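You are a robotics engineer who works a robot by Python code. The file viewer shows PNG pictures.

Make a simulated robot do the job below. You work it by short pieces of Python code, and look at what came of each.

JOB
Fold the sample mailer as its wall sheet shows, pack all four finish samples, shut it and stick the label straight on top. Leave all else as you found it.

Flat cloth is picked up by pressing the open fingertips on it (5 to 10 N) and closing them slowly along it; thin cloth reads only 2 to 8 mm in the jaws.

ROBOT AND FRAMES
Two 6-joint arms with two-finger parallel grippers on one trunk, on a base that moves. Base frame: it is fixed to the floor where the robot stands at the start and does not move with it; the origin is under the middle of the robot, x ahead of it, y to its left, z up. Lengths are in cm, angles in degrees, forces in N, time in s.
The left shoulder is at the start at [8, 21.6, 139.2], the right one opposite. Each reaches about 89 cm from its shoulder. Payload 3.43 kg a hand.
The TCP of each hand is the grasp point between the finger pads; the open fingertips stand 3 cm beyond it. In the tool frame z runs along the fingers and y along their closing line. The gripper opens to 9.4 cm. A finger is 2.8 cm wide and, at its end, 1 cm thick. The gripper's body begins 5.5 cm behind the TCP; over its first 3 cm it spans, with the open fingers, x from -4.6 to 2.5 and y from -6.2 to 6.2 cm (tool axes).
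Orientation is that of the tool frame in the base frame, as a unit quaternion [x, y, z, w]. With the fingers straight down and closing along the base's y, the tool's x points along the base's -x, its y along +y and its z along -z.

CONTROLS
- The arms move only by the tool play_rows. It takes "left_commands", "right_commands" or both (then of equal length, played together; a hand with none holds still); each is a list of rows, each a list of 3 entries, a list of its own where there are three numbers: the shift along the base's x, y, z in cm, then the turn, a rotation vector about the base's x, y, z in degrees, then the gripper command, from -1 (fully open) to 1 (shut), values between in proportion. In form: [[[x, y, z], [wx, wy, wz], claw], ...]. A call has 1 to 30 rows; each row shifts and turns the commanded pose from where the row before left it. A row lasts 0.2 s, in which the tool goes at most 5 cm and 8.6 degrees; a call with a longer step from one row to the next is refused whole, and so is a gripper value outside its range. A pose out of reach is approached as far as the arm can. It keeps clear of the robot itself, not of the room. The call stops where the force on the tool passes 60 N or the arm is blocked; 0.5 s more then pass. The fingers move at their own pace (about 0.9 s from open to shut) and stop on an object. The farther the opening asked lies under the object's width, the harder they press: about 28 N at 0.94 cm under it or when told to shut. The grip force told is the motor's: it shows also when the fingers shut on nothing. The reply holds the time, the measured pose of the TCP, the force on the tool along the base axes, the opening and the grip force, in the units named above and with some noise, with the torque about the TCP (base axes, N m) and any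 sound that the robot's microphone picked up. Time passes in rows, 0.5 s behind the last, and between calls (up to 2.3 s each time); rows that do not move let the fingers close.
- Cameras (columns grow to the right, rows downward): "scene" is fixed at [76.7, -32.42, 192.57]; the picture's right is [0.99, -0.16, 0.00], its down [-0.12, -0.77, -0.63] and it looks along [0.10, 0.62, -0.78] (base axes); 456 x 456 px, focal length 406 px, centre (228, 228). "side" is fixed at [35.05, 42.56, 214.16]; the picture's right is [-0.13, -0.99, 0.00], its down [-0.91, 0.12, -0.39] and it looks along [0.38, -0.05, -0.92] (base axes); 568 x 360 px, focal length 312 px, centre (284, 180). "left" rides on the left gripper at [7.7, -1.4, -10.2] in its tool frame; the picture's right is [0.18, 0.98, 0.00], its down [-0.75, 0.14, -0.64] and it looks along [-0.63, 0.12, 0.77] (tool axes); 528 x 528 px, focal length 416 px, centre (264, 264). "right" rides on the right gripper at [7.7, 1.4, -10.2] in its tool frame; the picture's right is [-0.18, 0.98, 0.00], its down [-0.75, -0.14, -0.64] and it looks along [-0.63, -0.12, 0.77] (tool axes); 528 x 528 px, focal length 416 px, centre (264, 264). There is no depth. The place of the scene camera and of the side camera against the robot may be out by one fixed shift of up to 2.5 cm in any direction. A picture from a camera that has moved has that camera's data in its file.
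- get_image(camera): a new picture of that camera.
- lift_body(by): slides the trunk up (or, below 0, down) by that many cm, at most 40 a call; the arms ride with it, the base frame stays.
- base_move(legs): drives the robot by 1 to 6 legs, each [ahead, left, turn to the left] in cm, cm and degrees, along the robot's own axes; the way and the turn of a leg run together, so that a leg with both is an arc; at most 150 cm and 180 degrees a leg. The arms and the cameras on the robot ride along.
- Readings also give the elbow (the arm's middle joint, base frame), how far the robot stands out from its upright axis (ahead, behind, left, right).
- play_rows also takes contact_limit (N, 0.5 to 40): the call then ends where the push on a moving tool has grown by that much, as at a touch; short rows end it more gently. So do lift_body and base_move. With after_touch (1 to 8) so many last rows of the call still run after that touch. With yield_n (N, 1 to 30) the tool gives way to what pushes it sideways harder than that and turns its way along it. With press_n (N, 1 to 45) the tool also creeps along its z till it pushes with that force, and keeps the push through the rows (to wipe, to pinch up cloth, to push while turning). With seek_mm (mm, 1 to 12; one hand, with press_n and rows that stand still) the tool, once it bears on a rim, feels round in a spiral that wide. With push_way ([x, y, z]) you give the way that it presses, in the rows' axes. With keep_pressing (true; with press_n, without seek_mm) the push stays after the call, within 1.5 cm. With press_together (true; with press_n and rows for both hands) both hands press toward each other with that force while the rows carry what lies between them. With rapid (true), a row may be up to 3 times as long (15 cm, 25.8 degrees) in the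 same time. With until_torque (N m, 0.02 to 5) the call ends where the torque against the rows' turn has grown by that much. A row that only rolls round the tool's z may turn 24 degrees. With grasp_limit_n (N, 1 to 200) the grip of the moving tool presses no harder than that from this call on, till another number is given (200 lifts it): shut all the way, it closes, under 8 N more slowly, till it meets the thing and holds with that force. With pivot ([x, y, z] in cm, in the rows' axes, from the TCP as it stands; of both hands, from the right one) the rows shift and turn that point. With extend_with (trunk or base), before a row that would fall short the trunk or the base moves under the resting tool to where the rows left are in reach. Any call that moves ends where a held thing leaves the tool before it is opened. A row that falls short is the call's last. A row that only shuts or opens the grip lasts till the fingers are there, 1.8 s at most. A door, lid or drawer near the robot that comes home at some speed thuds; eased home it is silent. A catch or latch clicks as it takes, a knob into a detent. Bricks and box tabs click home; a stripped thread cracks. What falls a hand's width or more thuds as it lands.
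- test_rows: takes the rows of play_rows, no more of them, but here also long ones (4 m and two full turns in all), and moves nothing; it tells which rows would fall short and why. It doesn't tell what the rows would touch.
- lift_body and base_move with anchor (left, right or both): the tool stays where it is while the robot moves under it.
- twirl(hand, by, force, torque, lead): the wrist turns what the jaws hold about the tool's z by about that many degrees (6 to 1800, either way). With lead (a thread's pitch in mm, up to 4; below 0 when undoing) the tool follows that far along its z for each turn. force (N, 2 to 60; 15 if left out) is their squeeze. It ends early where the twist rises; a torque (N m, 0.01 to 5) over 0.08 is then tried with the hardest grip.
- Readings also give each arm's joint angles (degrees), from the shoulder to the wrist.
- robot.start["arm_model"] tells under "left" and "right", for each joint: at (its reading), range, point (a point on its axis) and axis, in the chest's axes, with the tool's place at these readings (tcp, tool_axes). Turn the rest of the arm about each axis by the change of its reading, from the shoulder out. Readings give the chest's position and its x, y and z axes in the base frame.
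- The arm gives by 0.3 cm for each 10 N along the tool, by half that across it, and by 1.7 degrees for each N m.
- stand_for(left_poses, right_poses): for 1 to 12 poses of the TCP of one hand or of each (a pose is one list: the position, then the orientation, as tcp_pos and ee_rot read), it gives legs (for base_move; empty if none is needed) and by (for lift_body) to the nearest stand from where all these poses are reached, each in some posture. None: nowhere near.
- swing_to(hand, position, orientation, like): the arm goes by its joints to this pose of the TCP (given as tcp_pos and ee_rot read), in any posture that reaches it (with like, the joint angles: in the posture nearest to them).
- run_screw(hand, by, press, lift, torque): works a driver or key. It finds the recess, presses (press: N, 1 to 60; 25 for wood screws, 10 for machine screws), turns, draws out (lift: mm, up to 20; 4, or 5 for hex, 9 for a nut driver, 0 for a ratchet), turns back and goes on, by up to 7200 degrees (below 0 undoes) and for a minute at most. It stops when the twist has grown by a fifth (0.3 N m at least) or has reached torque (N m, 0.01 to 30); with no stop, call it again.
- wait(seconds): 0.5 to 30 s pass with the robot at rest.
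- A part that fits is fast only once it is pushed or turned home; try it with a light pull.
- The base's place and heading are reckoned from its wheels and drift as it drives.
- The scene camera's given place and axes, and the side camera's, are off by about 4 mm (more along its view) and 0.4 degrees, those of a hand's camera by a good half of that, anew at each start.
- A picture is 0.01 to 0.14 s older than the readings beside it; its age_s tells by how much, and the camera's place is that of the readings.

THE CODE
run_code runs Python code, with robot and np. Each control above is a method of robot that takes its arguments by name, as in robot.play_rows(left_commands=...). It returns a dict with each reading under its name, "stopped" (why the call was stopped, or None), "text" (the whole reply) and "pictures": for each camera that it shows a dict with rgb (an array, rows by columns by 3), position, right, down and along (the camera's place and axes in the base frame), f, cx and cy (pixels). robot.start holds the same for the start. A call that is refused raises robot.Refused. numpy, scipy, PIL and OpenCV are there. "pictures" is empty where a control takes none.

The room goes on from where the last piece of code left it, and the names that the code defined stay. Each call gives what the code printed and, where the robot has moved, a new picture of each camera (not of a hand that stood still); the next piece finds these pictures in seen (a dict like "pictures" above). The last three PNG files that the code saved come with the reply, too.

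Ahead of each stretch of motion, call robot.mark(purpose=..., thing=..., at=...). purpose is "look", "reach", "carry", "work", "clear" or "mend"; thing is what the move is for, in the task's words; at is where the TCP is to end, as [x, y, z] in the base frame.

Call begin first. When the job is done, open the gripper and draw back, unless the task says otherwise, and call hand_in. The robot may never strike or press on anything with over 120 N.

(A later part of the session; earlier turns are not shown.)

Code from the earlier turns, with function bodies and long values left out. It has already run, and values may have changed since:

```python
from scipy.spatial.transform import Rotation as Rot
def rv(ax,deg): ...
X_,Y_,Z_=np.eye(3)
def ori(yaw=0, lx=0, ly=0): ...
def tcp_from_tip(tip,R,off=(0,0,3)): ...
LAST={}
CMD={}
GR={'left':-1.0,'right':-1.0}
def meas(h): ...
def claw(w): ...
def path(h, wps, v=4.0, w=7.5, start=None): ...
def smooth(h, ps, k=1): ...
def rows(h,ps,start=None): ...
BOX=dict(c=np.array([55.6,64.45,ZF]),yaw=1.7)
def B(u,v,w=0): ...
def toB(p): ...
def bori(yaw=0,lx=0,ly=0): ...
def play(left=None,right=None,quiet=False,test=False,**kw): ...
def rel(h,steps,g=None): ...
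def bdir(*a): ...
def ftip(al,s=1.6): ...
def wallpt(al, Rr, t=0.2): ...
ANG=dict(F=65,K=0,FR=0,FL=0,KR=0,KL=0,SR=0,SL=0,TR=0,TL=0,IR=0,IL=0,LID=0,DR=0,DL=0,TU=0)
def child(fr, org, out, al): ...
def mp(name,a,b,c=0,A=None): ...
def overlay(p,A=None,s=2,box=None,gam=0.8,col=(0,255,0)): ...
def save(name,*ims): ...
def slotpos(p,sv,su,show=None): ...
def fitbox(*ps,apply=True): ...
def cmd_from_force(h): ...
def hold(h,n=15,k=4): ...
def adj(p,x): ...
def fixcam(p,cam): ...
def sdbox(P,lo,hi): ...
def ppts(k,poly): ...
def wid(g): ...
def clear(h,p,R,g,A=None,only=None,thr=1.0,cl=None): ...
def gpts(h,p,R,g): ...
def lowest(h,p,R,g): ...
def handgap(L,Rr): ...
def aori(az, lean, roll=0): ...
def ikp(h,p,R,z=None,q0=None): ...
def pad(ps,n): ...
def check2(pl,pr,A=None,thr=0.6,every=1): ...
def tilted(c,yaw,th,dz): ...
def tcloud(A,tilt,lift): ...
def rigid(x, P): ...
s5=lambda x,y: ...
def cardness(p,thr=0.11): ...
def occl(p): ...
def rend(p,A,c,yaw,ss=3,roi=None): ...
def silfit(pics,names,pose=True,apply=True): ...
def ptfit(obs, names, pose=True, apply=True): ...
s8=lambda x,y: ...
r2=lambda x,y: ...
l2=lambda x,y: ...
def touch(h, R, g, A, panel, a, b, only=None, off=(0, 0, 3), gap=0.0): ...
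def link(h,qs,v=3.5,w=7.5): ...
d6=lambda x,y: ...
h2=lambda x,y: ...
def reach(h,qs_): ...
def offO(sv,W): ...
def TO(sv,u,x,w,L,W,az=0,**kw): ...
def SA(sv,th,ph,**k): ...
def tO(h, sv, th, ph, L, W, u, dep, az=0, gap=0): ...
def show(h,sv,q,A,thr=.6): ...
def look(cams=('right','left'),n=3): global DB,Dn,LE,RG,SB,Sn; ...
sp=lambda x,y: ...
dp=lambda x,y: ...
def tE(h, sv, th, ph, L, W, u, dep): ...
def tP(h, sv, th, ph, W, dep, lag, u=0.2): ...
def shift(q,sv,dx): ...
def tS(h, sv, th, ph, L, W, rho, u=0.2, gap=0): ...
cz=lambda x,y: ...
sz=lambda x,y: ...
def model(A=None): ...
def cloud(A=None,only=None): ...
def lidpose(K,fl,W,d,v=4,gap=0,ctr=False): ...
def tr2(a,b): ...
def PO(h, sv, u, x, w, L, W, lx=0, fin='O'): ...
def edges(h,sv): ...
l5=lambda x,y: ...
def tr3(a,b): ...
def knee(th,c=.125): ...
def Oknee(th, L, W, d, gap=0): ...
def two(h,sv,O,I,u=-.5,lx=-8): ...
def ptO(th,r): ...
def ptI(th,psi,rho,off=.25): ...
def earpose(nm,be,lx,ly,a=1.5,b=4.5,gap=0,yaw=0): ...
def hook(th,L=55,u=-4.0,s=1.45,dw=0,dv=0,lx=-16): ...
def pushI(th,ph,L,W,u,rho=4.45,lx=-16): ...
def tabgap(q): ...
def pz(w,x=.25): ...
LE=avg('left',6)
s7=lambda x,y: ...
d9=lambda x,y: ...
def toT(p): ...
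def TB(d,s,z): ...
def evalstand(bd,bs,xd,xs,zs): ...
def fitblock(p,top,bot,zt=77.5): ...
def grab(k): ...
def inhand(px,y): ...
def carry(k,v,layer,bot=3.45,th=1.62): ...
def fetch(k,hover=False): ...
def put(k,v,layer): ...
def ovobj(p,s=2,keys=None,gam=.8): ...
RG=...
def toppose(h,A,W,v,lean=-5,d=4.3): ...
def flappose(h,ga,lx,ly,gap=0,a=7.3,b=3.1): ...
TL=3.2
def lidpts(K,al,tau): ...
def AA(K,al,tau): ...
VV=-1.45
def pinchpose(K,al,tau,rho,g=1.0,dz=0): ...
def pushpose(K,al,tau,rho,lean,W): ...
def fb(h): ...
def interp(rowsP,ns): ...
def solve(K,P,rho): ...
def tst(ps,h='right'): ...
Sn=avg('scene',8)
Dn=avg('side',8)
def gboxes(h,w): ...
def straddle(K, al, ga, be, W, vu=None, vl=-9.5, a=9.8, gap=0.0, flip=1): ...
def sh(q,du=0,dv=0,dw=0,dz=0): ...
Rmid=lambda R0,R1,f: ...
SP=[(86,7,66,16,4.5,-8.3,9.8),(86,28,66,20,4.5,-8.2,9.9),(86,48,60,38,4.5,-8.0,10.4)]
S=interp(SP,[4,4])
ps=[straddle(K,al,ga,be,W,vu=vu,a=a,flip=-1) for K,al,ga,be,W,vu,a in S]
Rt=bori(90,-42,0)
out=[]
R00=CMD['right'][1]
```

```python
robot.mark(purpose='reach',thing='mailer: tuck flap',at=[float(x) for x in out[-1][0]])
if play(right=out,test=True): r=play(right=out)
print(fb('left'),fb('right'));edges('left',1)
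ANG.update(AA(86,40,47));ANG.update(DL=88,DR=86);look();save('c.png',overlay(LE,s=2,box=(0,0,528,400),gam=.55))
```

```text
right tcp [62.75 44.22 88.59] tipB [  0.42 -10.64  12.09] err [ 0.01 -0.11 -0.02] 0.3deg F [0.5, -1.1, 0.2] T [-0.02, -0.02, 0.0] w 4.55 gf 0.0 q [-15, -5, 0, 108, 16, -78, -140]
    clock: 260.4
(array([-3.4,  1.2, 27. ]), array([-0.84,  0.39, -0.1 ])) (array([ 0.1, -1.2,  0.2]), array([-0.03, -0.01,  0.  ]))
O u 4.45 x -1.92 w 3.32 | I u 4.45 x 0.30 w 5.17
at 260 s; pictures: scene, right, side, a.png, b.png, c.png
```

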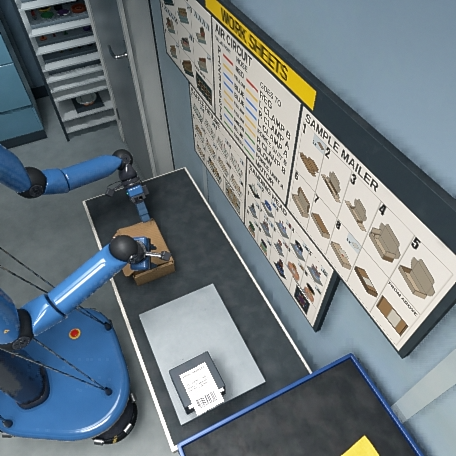

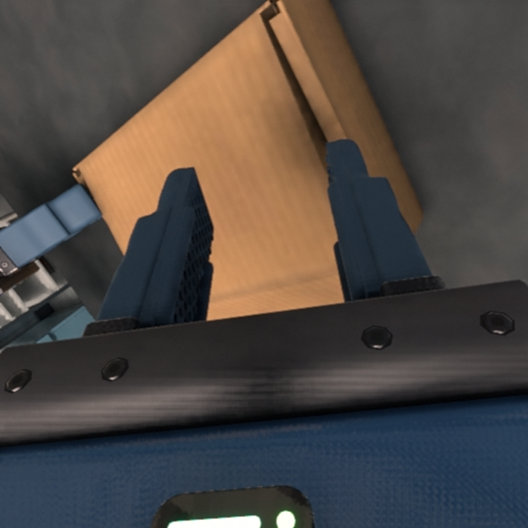

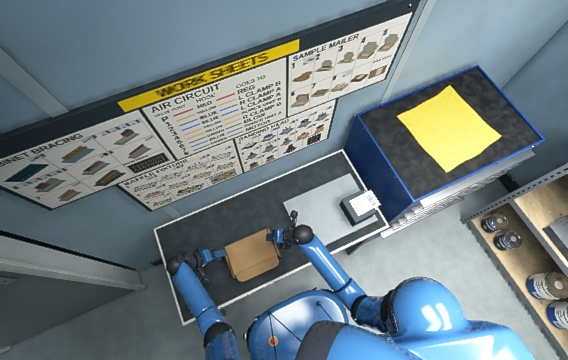

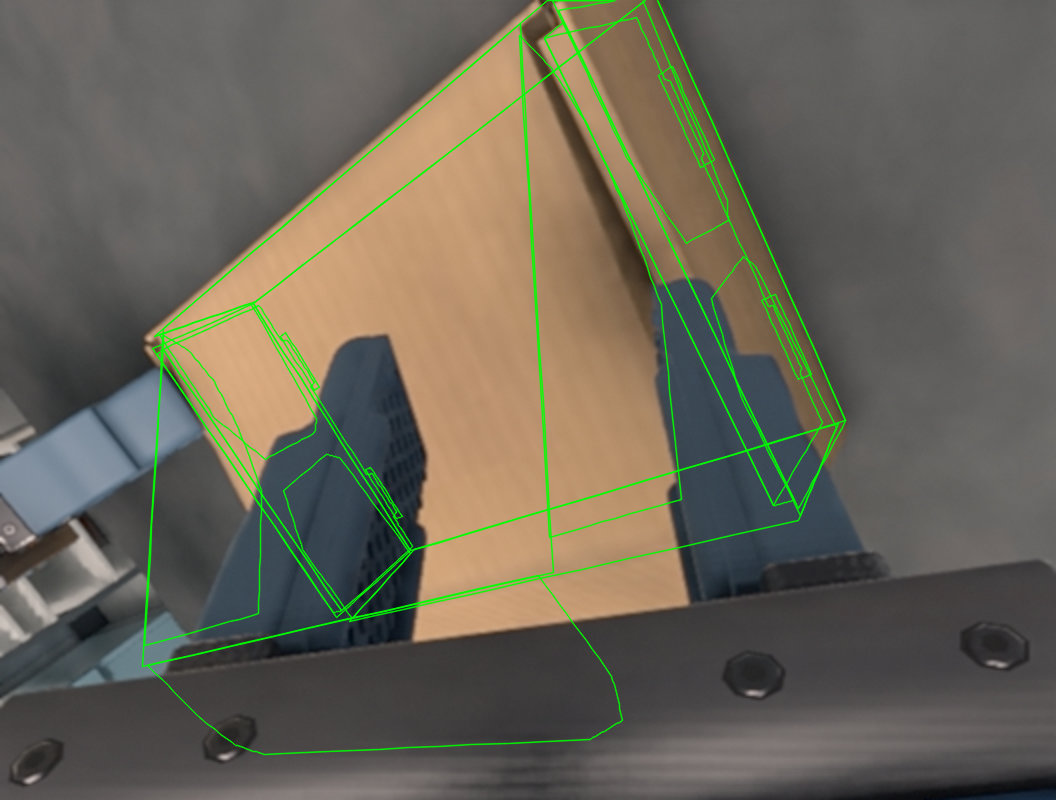

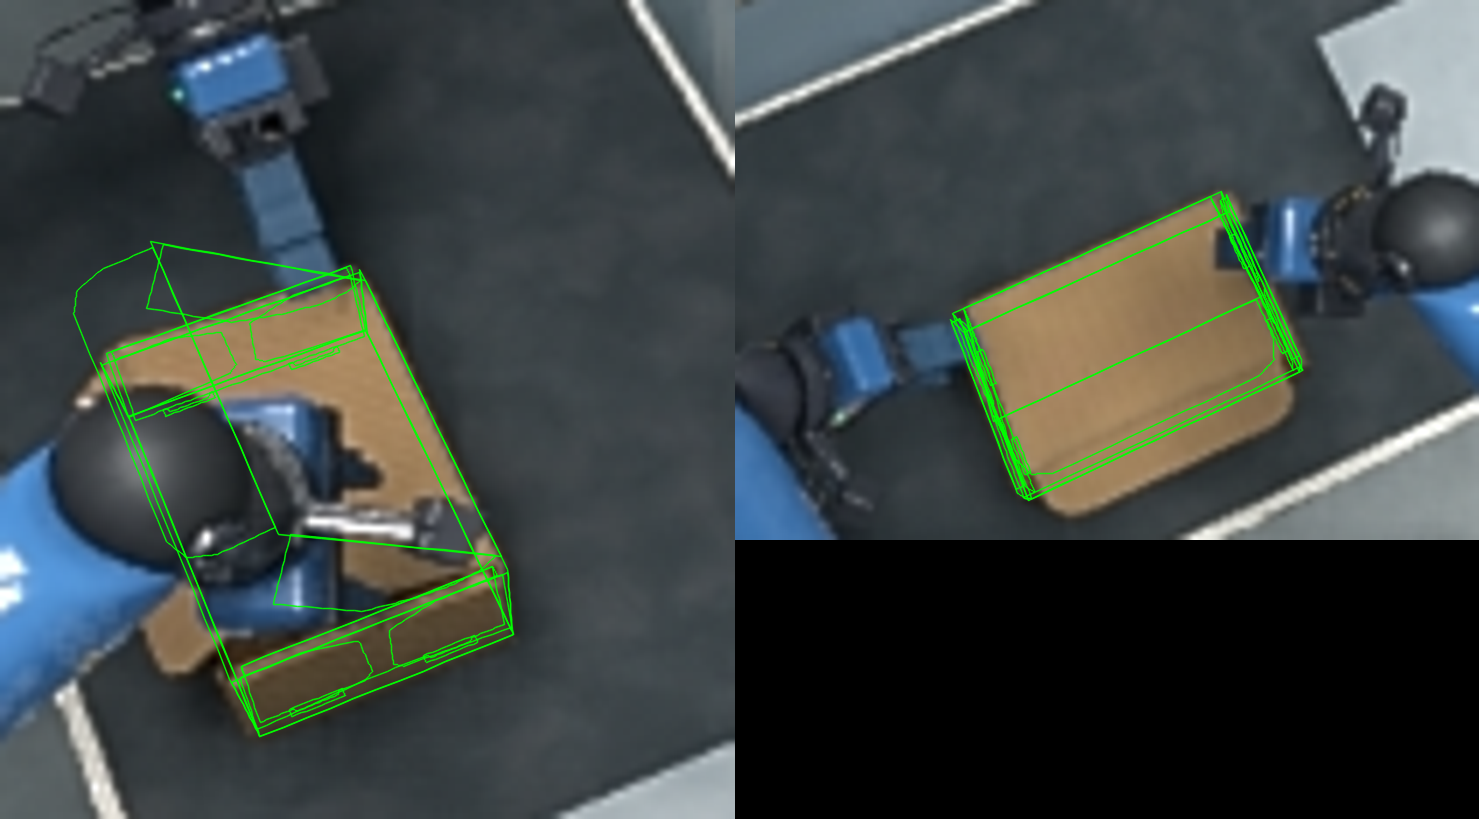

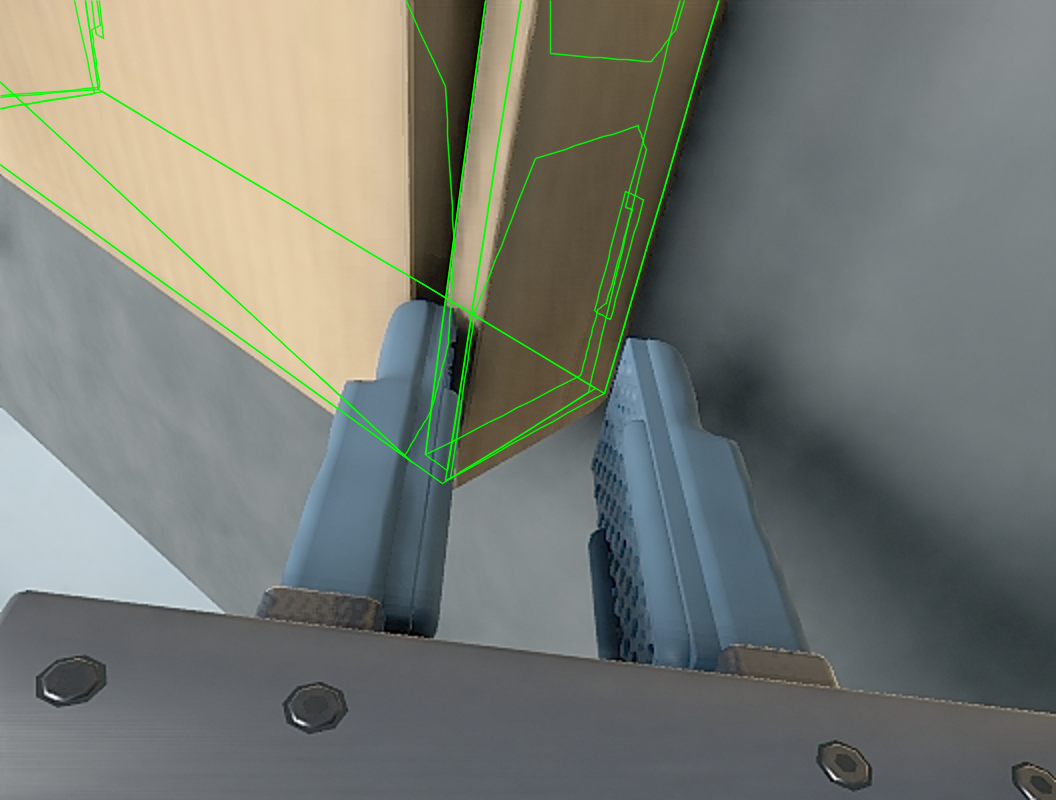

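```python
ANG.update(AA(86,8,47))
save('a.png',overlay(RG,s=2,box=(0,0,528,400),gam=.7));save('b.png',overlay(Sn,s=7,box=SB,gam=1),overlay(Dn,s=6,box=DB,gam=1))
YW=0
def RR(lean): return rv(Z_,BOX['yaw']+YW)@ori(90,-lean,0)
def hook(K,al,tau,lean,W,depth=1.4,gap=0.0):
    H,C,e,n=lidpts(K,al,tau);E=C+4.65*e;R=RR(lean)
    return tcp_from_tip(B(E[0],VV,E[1]),R,(0,W/2-.13-gap,TL-depth)),R,claw(W)
def pushpose(K,al,tau,rho,lean,W,gap=0.0):
    # the rounded fingertip rolls on the flap's outer face; rho is where the pad's edge first touched
    H,C,e,n=lidpts(K,al,tau);R=RR(lean);psi=90-al+tau-lean
    if psi<=90: y,z,s=0,TL,0
    else:
        t=np.radians(psi-90);y=.58+.45*np.sin(t);z=TL-.45*(1-np.cos(t));s=.58+.45*t
    P=C+(rho-s)*e+(.125+gap)*n
    return tcp_from_tip(B(P[0],VV,P[1]),R,(0,-W/2-y,z)),R,claw(W)
def plan(le):
    a=hook(86,8,47,le,7.2,gap=.7);pre=sh(a,dz=-3.5)
    R1=Rmid(CMD['right'][1],pre[1],.6)
    p1=path('right',[(tcp_from_tip(B(-6.5,-4.5,12),R1),R1,claw(6.2)),pre],v=3,w=7.5);p1=smooth('right',p1,2)
    p2=path('right',[a],v=1.3,start=p1[-1])
    p3=[hook(86,al,45,le,W) for al,W in interp([(6,7.2),(32,6)],[7])]
    p4=path('right',[pushpose(86,32,47,3.4,le,4.5,gap=.3)],v=1.3,start=p3[-1])
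    p5=[pushpose(K,al,tau,3.4,l,4.5) for K,al,tau,l in interp([(86,32,47,le),(86,29,80,le),(86,25,97,le),(86,20,97,le),(86,14,92,le)],[3,2,2,2])]
    return p1,p2,p3,p4,p5
def tstall(ps):
    k=int(np.ceil(len(ps)/30));return tst(ps[k-1::k]+[ps[-1]])
for VV,YW,le in[(1.5,0,42),(1.5,0,36),(3,0,33),(2,10,42),(0,0,40)]:
    P=plan(le);allp=sum(P,[]);print(VV,YW,le,[len(x) for x in P],tstall(allp)[:150],ikp('right',*allp[-1][:2]))
```

```text
1.5 0 42 [11, 3, 7, 4, 9] right hand would fall short: row 5, 6, 7, 8, 9, 12, 13, 14, 15, 16, 17, 18 (row 5: the arm would meet the robot's body; short by 1.5 cm and 6.0 degree m43 [-64, -3, 86, -41, -67, -15]
1.5 0 36 [11, 3, 7, 4, 9] right hand would fall short: row 13, 14, 16, 17, 18 (row 13: the arm would meet the robot's body; short by 1.8 cm and 0.0 degrees; no clear posture re m45 [-61, -2, 88, -33, -70, -22]
3 0 33 [11, 3, 7, 4, 9] right hand would fall short: row 7, 8, 9, 10, 11, 13, 14, 16, 17, 18 (row 7: the arm would meet the robot's body; short by 1.5 cm and 0.0 degrees; no  m43 [-61, 0, 87, -30, -72, -24]
2 10 42 [9, 3, 7, 4, 9] right hand would fall short: row 5, 11, 12, 13, 16, 17 (row 5: the arm would meet the robot's body; short by 1.4 cm and 0.0 degrees; no clear posture  m46 [-61, -6, 89, -37, -59, -26]
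0 0 40 [11, 3, 7, 4, 9] right hand would fall short: row 5, 6, 12, 13, 14, 15, 16, 17, 18 (row 5: the arm would meet the robot's body; short by 0.4 cm and 2.0 degrees; no cle m45 [-62, -5, 89, -38, -67, -19]
at 260 s; pictures: scene, side, a.png, b.png
```

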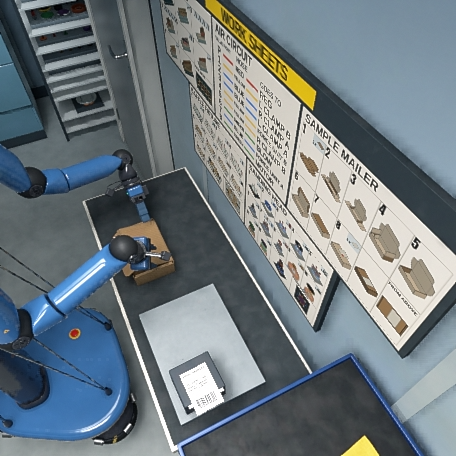

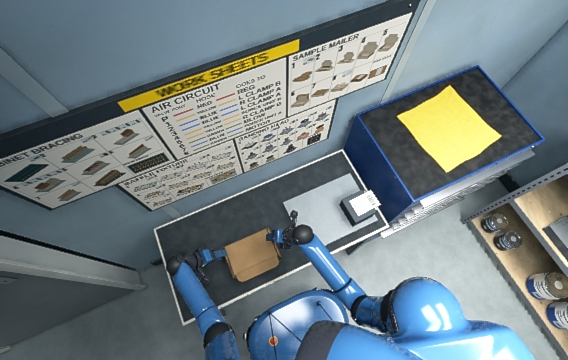

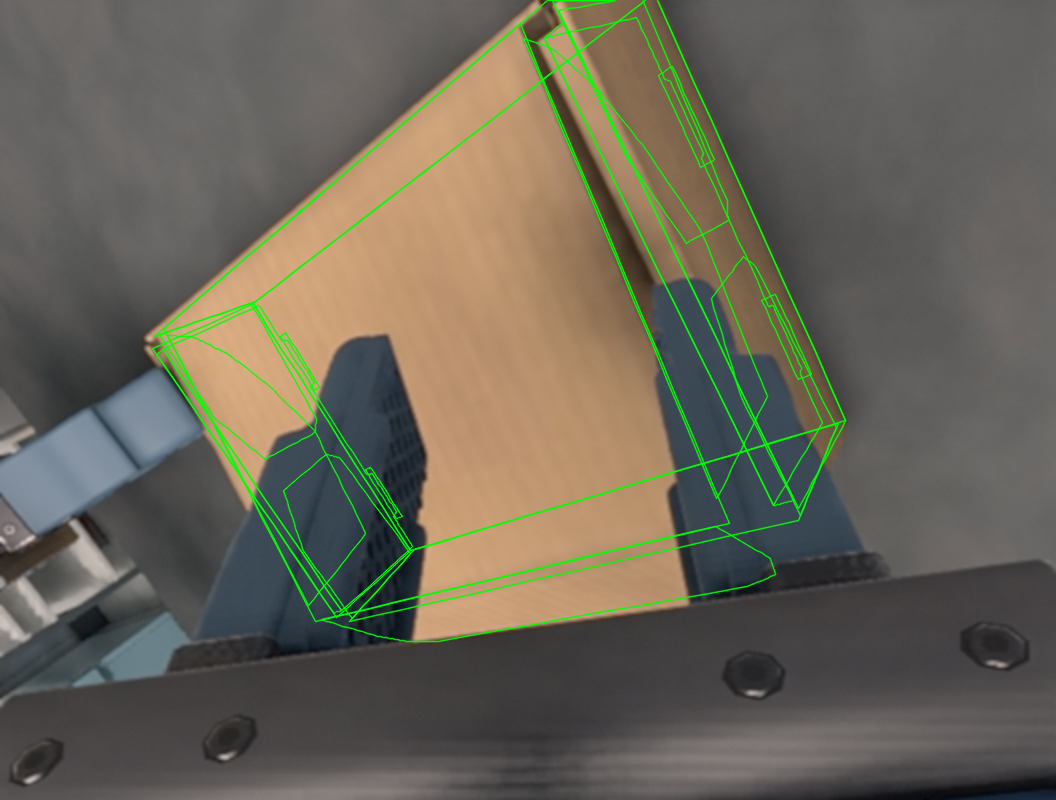

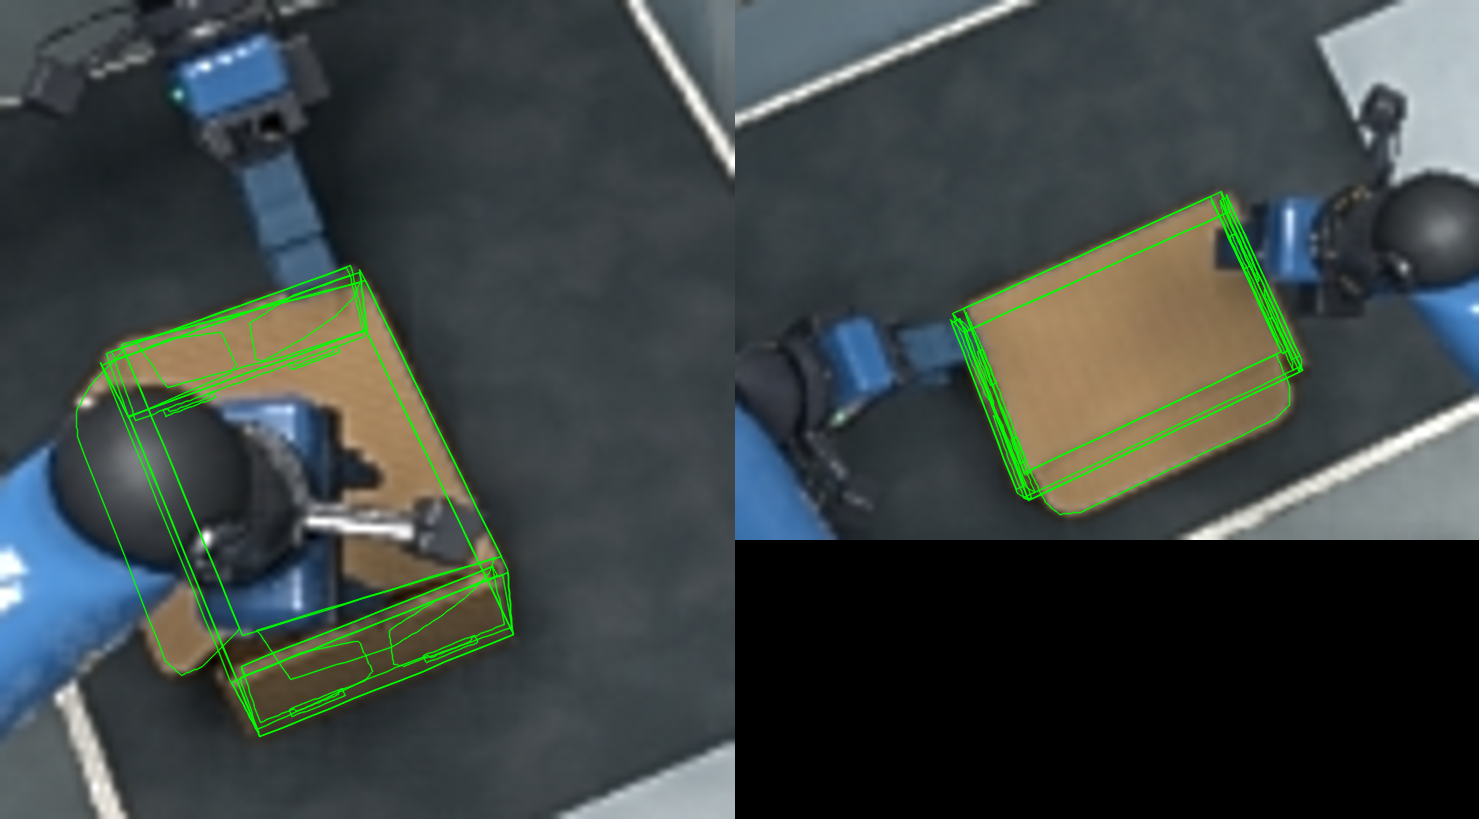

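```python
ET=20
def RR(lean): return bori(90,-lean,0)
def lat(q):
    # lean the hand to the right about its closing line, keeping the leading fingertip corner in place
    p,R,g=q;P=p+R@np.array([0,0,TL]);R2=R@rv(Y_,-ET);return P-R2@np.array([1.15,0,TL]),R2,g
_hook,_push=hook,pushpose
def hook(*a,**k): return lat(_hook(*a,**k))
def pushpose(*a,**k): return lat(_push(*a,**k))
for VV,ET,le in[(1.5,15,42),(1.5,22,42),(3,25,42),(2,20,40),(3,28,40)]:
    P=plan(le);allp=sum(P,[]);print(VV,ET,le,[len(x) for x in P],tstall(allp)[:150],ikp('right',*allp[-1][:2]))
```

```text
1.5 15 42 [10, 3, 7, 4, 9] every row is in reach m48 [-59, -9, 91, -33, -49, -23]
1.5 22 42 [10, 3, 7, 4, 9] every row is in reach m53 [-54, -12, 93, -27, -40, -30]
3 25 42 [9, 3, 7, 4, 9] every row is in reach m53 [-54, -11, 92, -24, -37, -32]
2 20 40 [10, 3, 7, 4, 9] every row is in reach m52 [-55, -11, 93, -26, -44, -30]
3 28 40 [9, 3, 7, 4, 9] every row is in reach m54 [-51, -12, 93, -15, -35, -40]
at 260 s; pictures: scene, side
```

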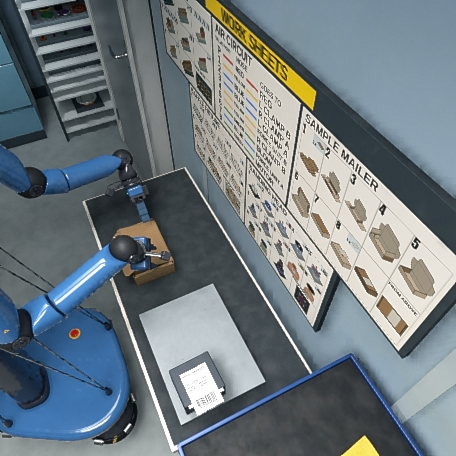

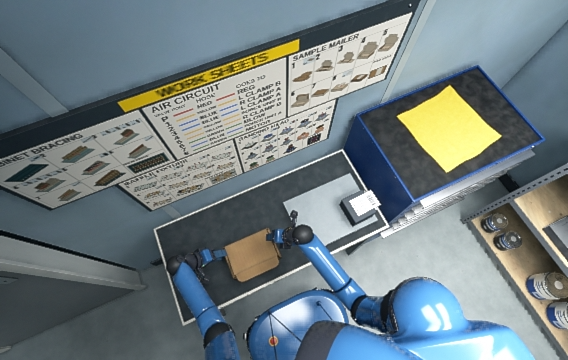

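```python
VV,ET,le=2.5,20,42
P=plan(le);allp=sum(P,[]);print(tstall(allp)[:150])
check2(None,P[0]+P[1],thr=.9)
print([lowest('right',*q) for q in(P[1][-1],P[4][-1])])
print(clear('right',*P[4][-1],A=AA(86,14,92),thr=1.0))
ok=play(right=P[0],test=True)
robot.mark(purpose='reach',thing='mailer: tuck flap',at=[float(x) for x in P[1][-1][0]])
bad=min([c[0] for q in P[0] for c in clear('right',*q,thr=1.0)]+[9])
print(ok,bad)
if ok and bad>.9:
    r=play(right=P[0]);look();save('c.png',overlay(RG,False,s=2,box=(0,0,528,400),gam=.7))
```

```text
every row is in reach
hand gap min 8.8
   right 11 [(0.82, 'TU', 'fpt'), (0.84, 'TU', 'fp')]
   right 12 [(0.41, 'LID', 'fmt'), (0.77, 'LID', 'fm'), (0.82, 'TU', 'fp')]
right n 13 max err 0.00 min margin 33 [-54.  -9.   0.  92. -26. -44. -32.]
[{'fp': 1.9, 'fm': 7.5, 'body': 6.3, 'cam': 8.7}, {'fp': 1.7, 'fm': 5.4, 'body': 5.1, 'cam': 7.5}]
[(0.02, 'TU', 'fmt'), (0.11, 'F', 'fmt'), (0.24, 'TU', 'fm'), (0.4, 'F', 'fm')]
True 9
right tcp [49.02 53.51 83.52] tipB [-8.92  2.31  7.52] err [ 0.06  0.02 -0.03] 0.2deg F [-0.5, -0.1, 0.0] T [0.0, -0.01, -0.03] w 7.26 gf 0.1 q [-56, -13, 0, 101, -26, -49, -32]
    clock: 262.6
at 263 s; pictures: scene, right, side, a.png, b.png, c.png
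```

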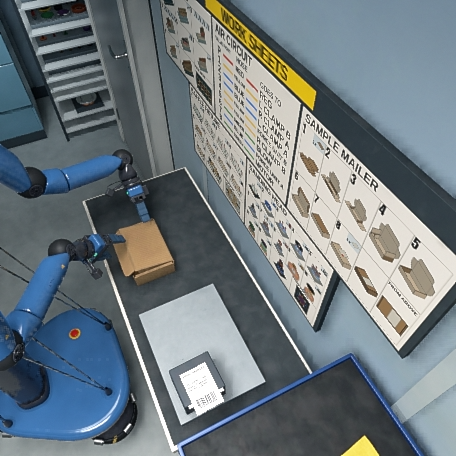

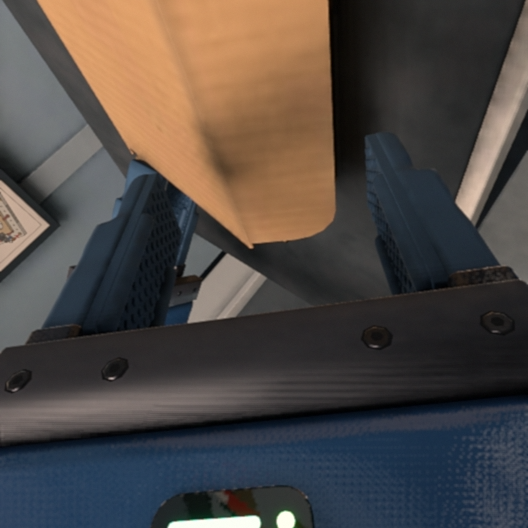

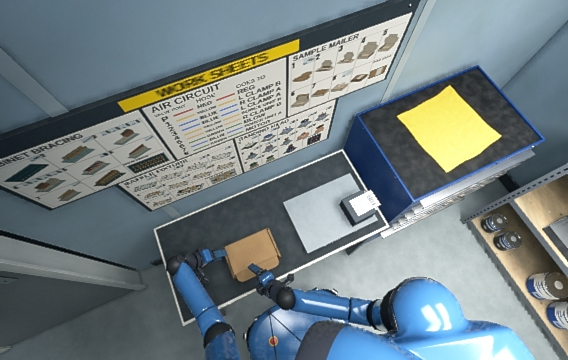

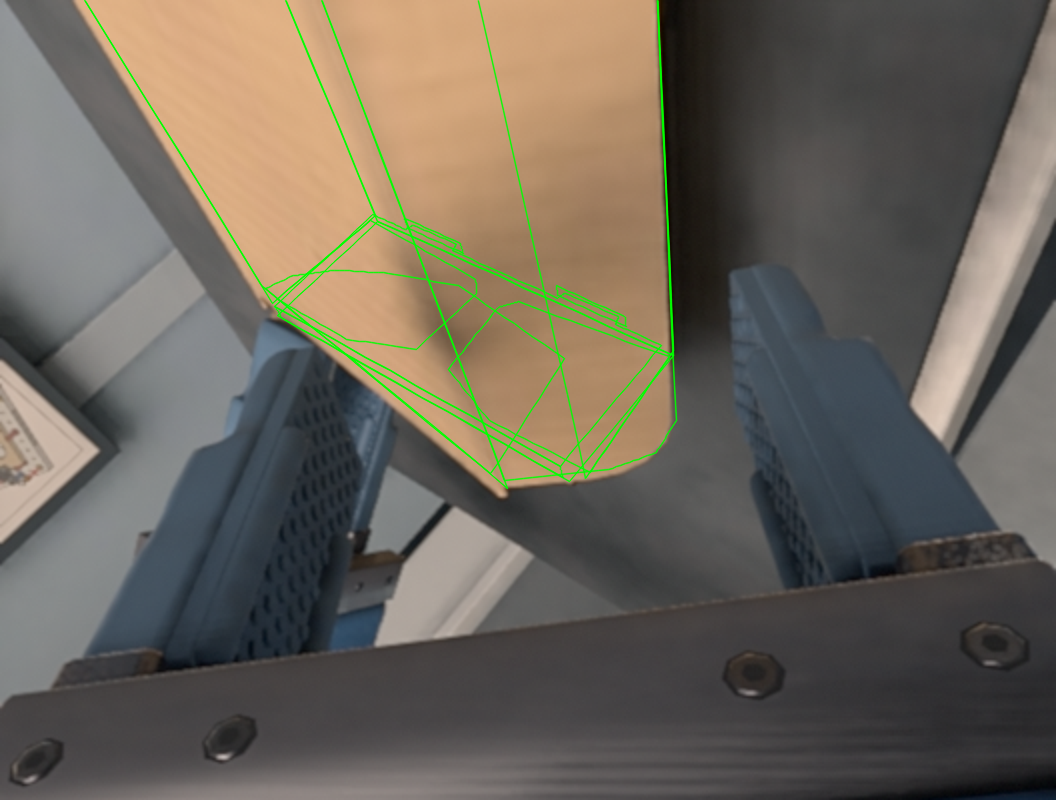

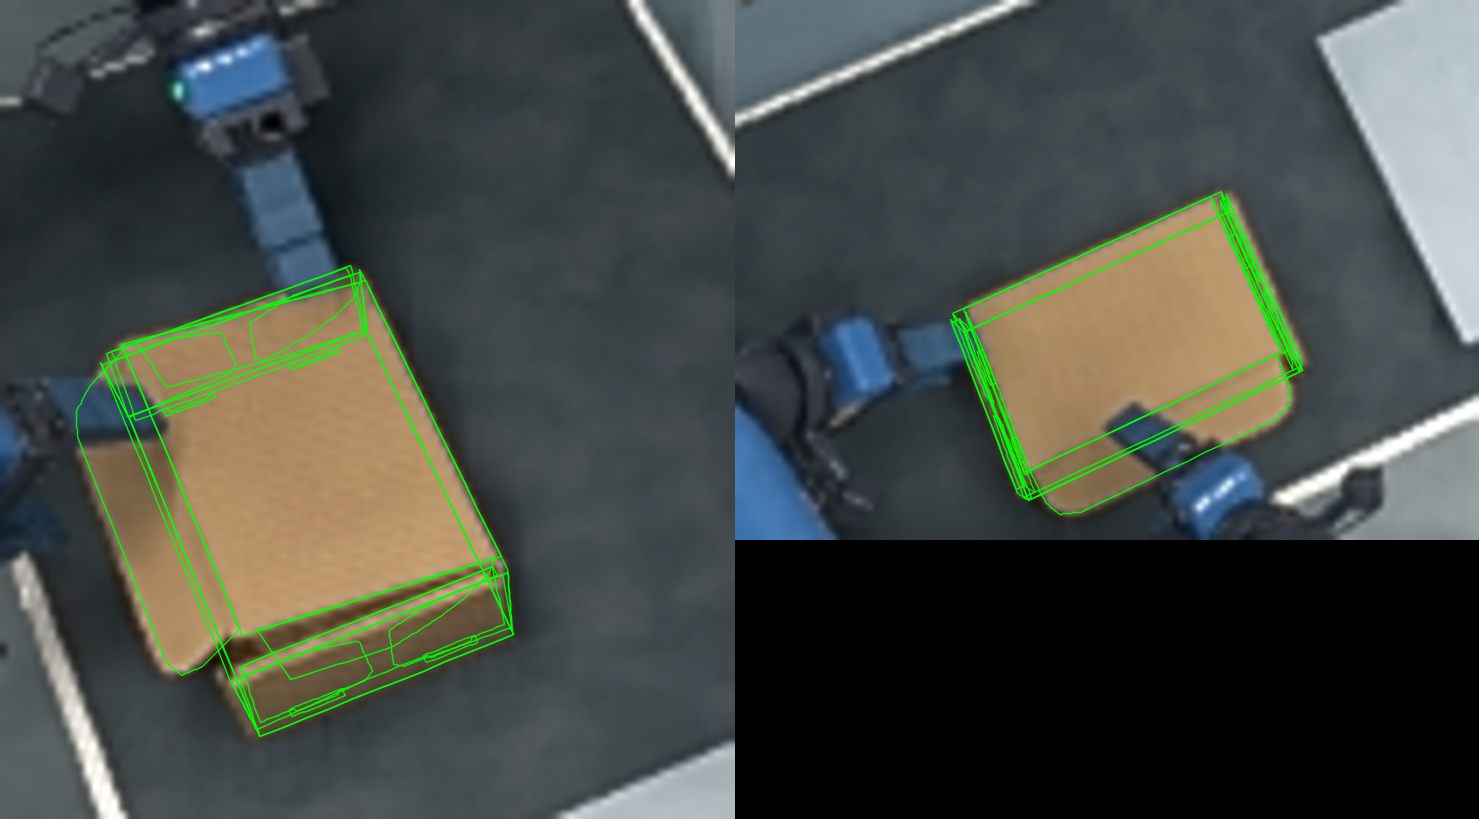

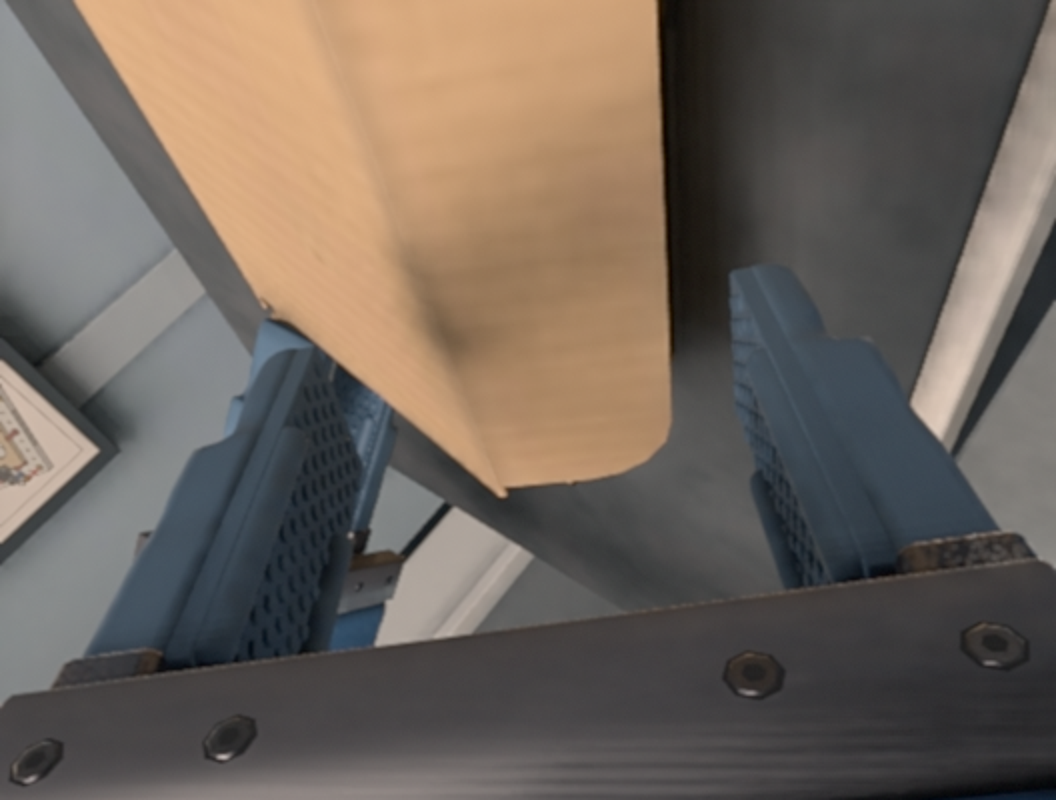

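```python
P=plan(le);a=P[1][-1]
ps=path('right',[a],v=1.3)+P[2]
robot.mark(purpose='work',thing='mailer: lift the lid by the tuck flap',at=[float(x) for x in ps[-1][0]])
if play(right=ps,test=True): r=play(right=ps,contact_limit=7)
print(fb('left'),fb('right'));edges('left',1)
ANG.update(AA(86,32,45));look();save('c.png',overlay(LE,s=2,box=(0,0,528,400),gam=.55))
```

```text
right tcp [51.01 55.15 83.92] tipB [-6.55  3.25  7.89] err [ 0.07 -0.23  0.  ] 1.1deg F [-0.6, -0.3, -0.4] T [0.05, 0.02, 0.0] w 6.53 gf 0.0 q [-53, -10, 0, 99, -22, -49, -37]
    clock: 266.1 | stopped in row 7 (right hand): the force on the tool changed by as much as was asked; the commanded pose now lies on the row's line, as far along as the tool go
(array([-1.4,  2.6, 26.6]), array([-0.87,  0.34, -0.04])) (array([-0.7, -0.1, -0.4]), array([0.05, 0.  , 0.  ]))
O u 4.51 x -1.98 w 3.47 | I u 4.50 x 0.24 w 5.32
at 266 s; pictures: scene, right, side, a.png, b.png, c.png
```

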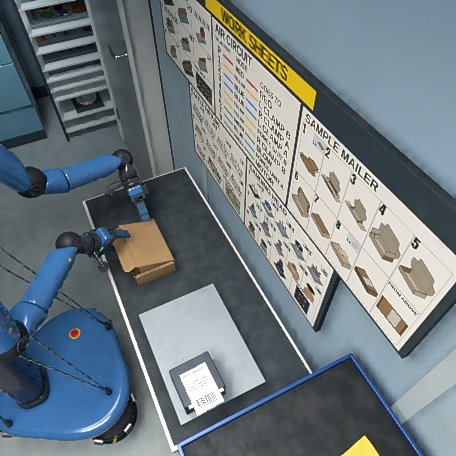

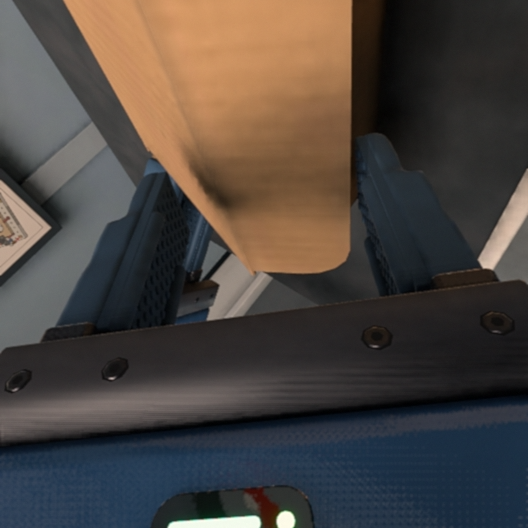

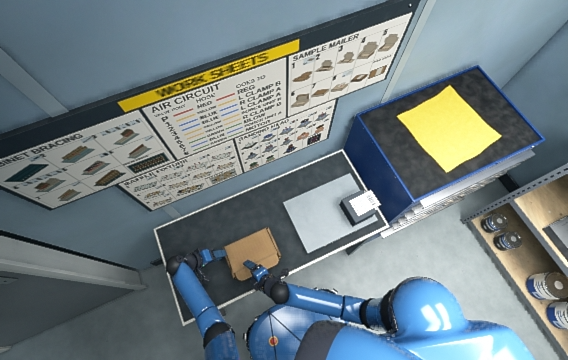

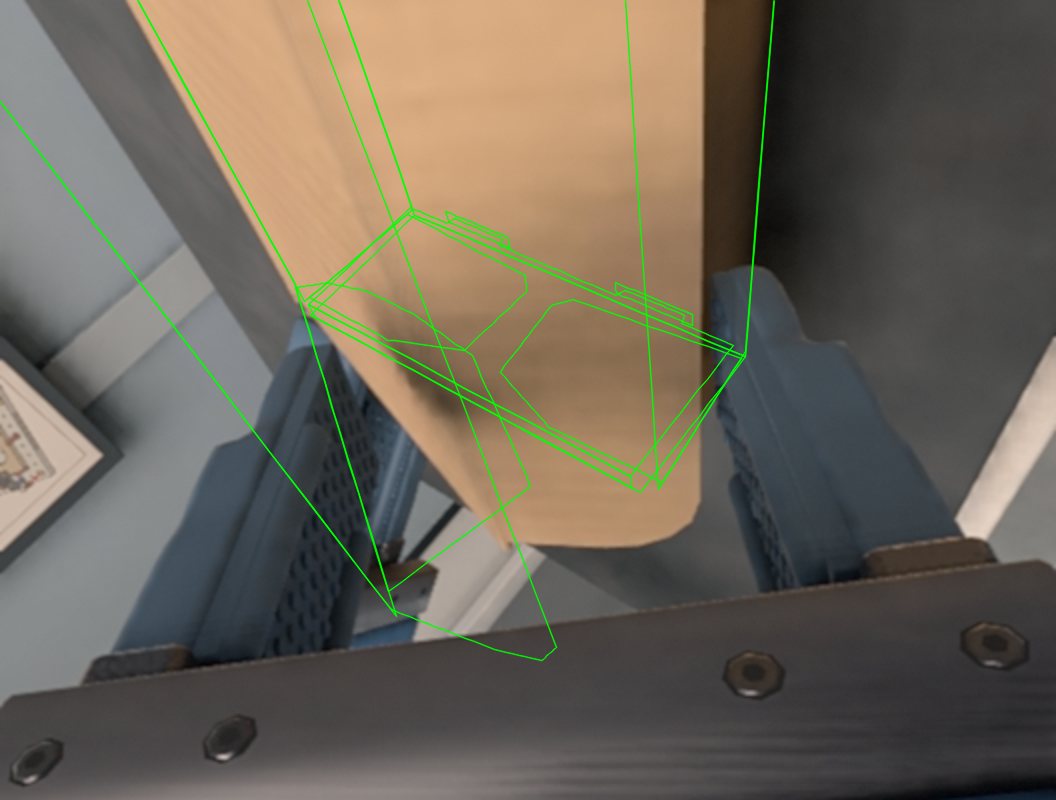

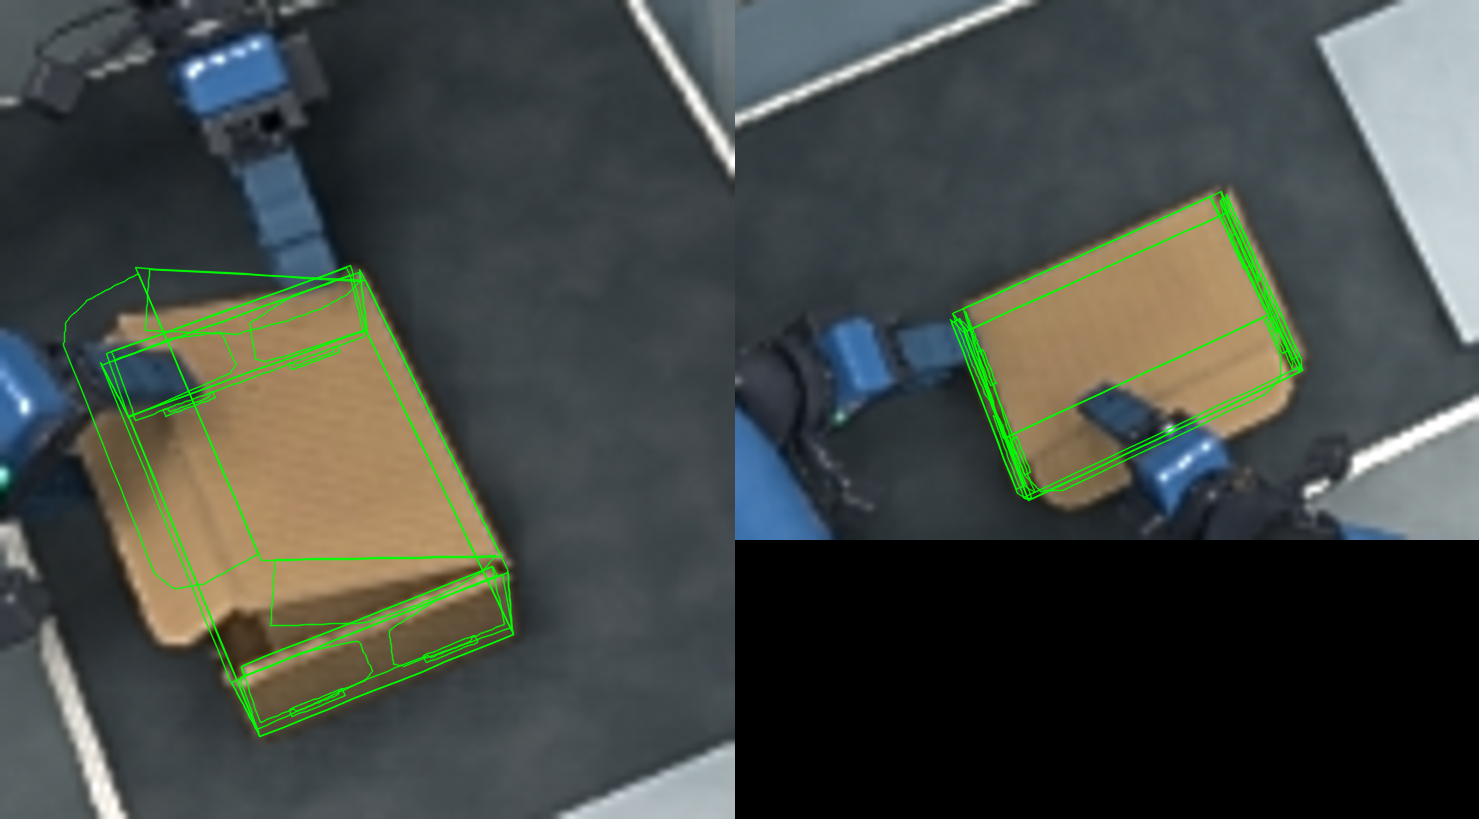

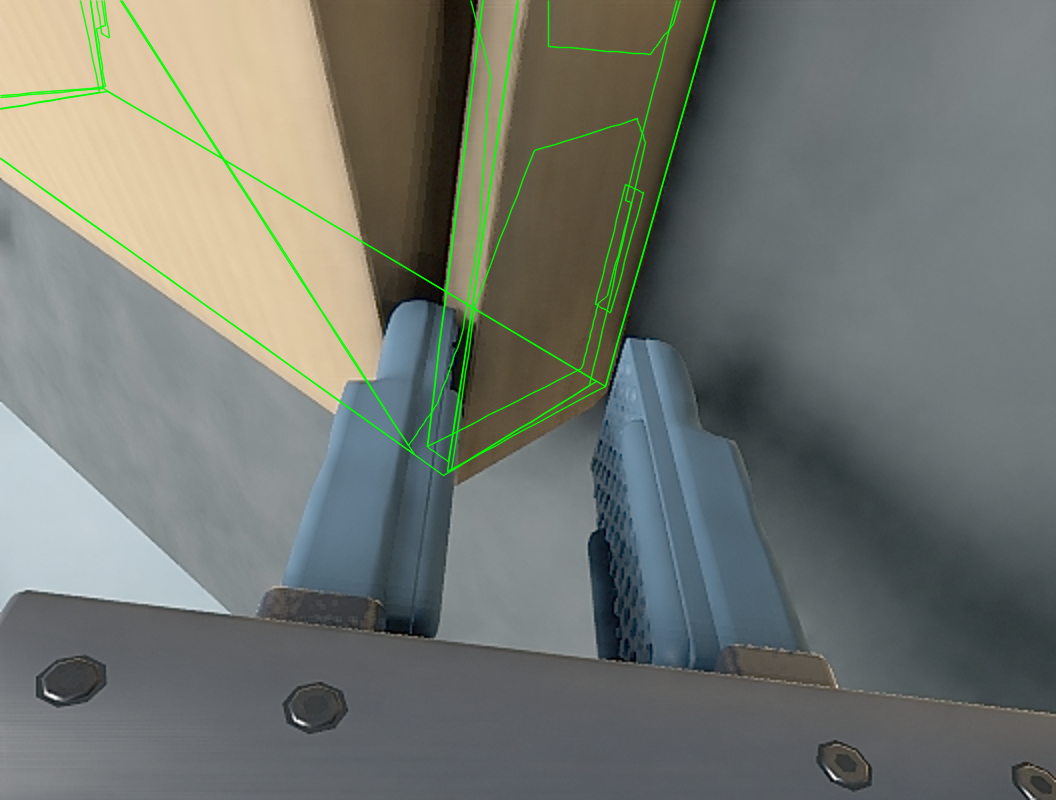

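```python
pm,Rm=meas('left');W=LAST['left_width'];E=pm+Rm@np.array([0,-W/2,TL]);print('true pad edge',toB(E).round(2))
c=CMD['left'][0].copy();c[2]=pm[2]-.9;CMD['left']=(c,CMD['left'][1]);p0,R0_=CMD['left']
off=np.array([0,-W/2,TL]);E0=p0+R0_@off
ps=[]
for L in(43,48,53,58):
    R=bori(0,-2,L);ps.append((E0+np.array(bdir(0,.02*(L-38)/5,0))-R@off,R,GR['left']))
ps+=[ps[-1]]*2
print(ikp('left',*ps[-1][:2]),handgap(ps[-1],(*CMD['right'],GR['right'])))
robot.mark(purpose='mend',thing='mailer: left fingertip clear of the lid',at=[float(x) for x in ps[-1][0]])
if play(left=ps,test=True): r=play(left=ps,press_n=27,keep_pressing=True,push_way=[0,0,-1])
edges('left',1);print(fb('left'),fb('right'))
ANG.update(AA(86,20,45));look();save('c.png',overlay(LE,s=2,box=(0,0,528,400),gam=.55))
```

```text
true pad edge [ 4.51 10.38  5.17]
m27 [21, 26, 34, 54, -88, -35] 10.2
left tcp [59.6  70.09 79.28] tipB [ 4.45 11.25  3.86] err [0.04 0.19 0.35] 1.5deg F [-0.2, -0.1, 23.4] T [-0.83, -0.01, 0.05] w 2.97 gf 10.6 q [21, 26, 0, 35, 55, -90, -35]
    clock: 267.6
O u 4.45 x -1.25 w 2.58 | I u 4.44 x 0.25 w 5.14
(array([-0.2, -0. , 23.4]), array([-0.79,  0.24,  0.05])) (array([ 1.1, -0.1,  0.5]), array([-0.02, -0.03,  0.01]))
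at 268 s; pictures: scene, left, side, a.png, b.png, c.png
```

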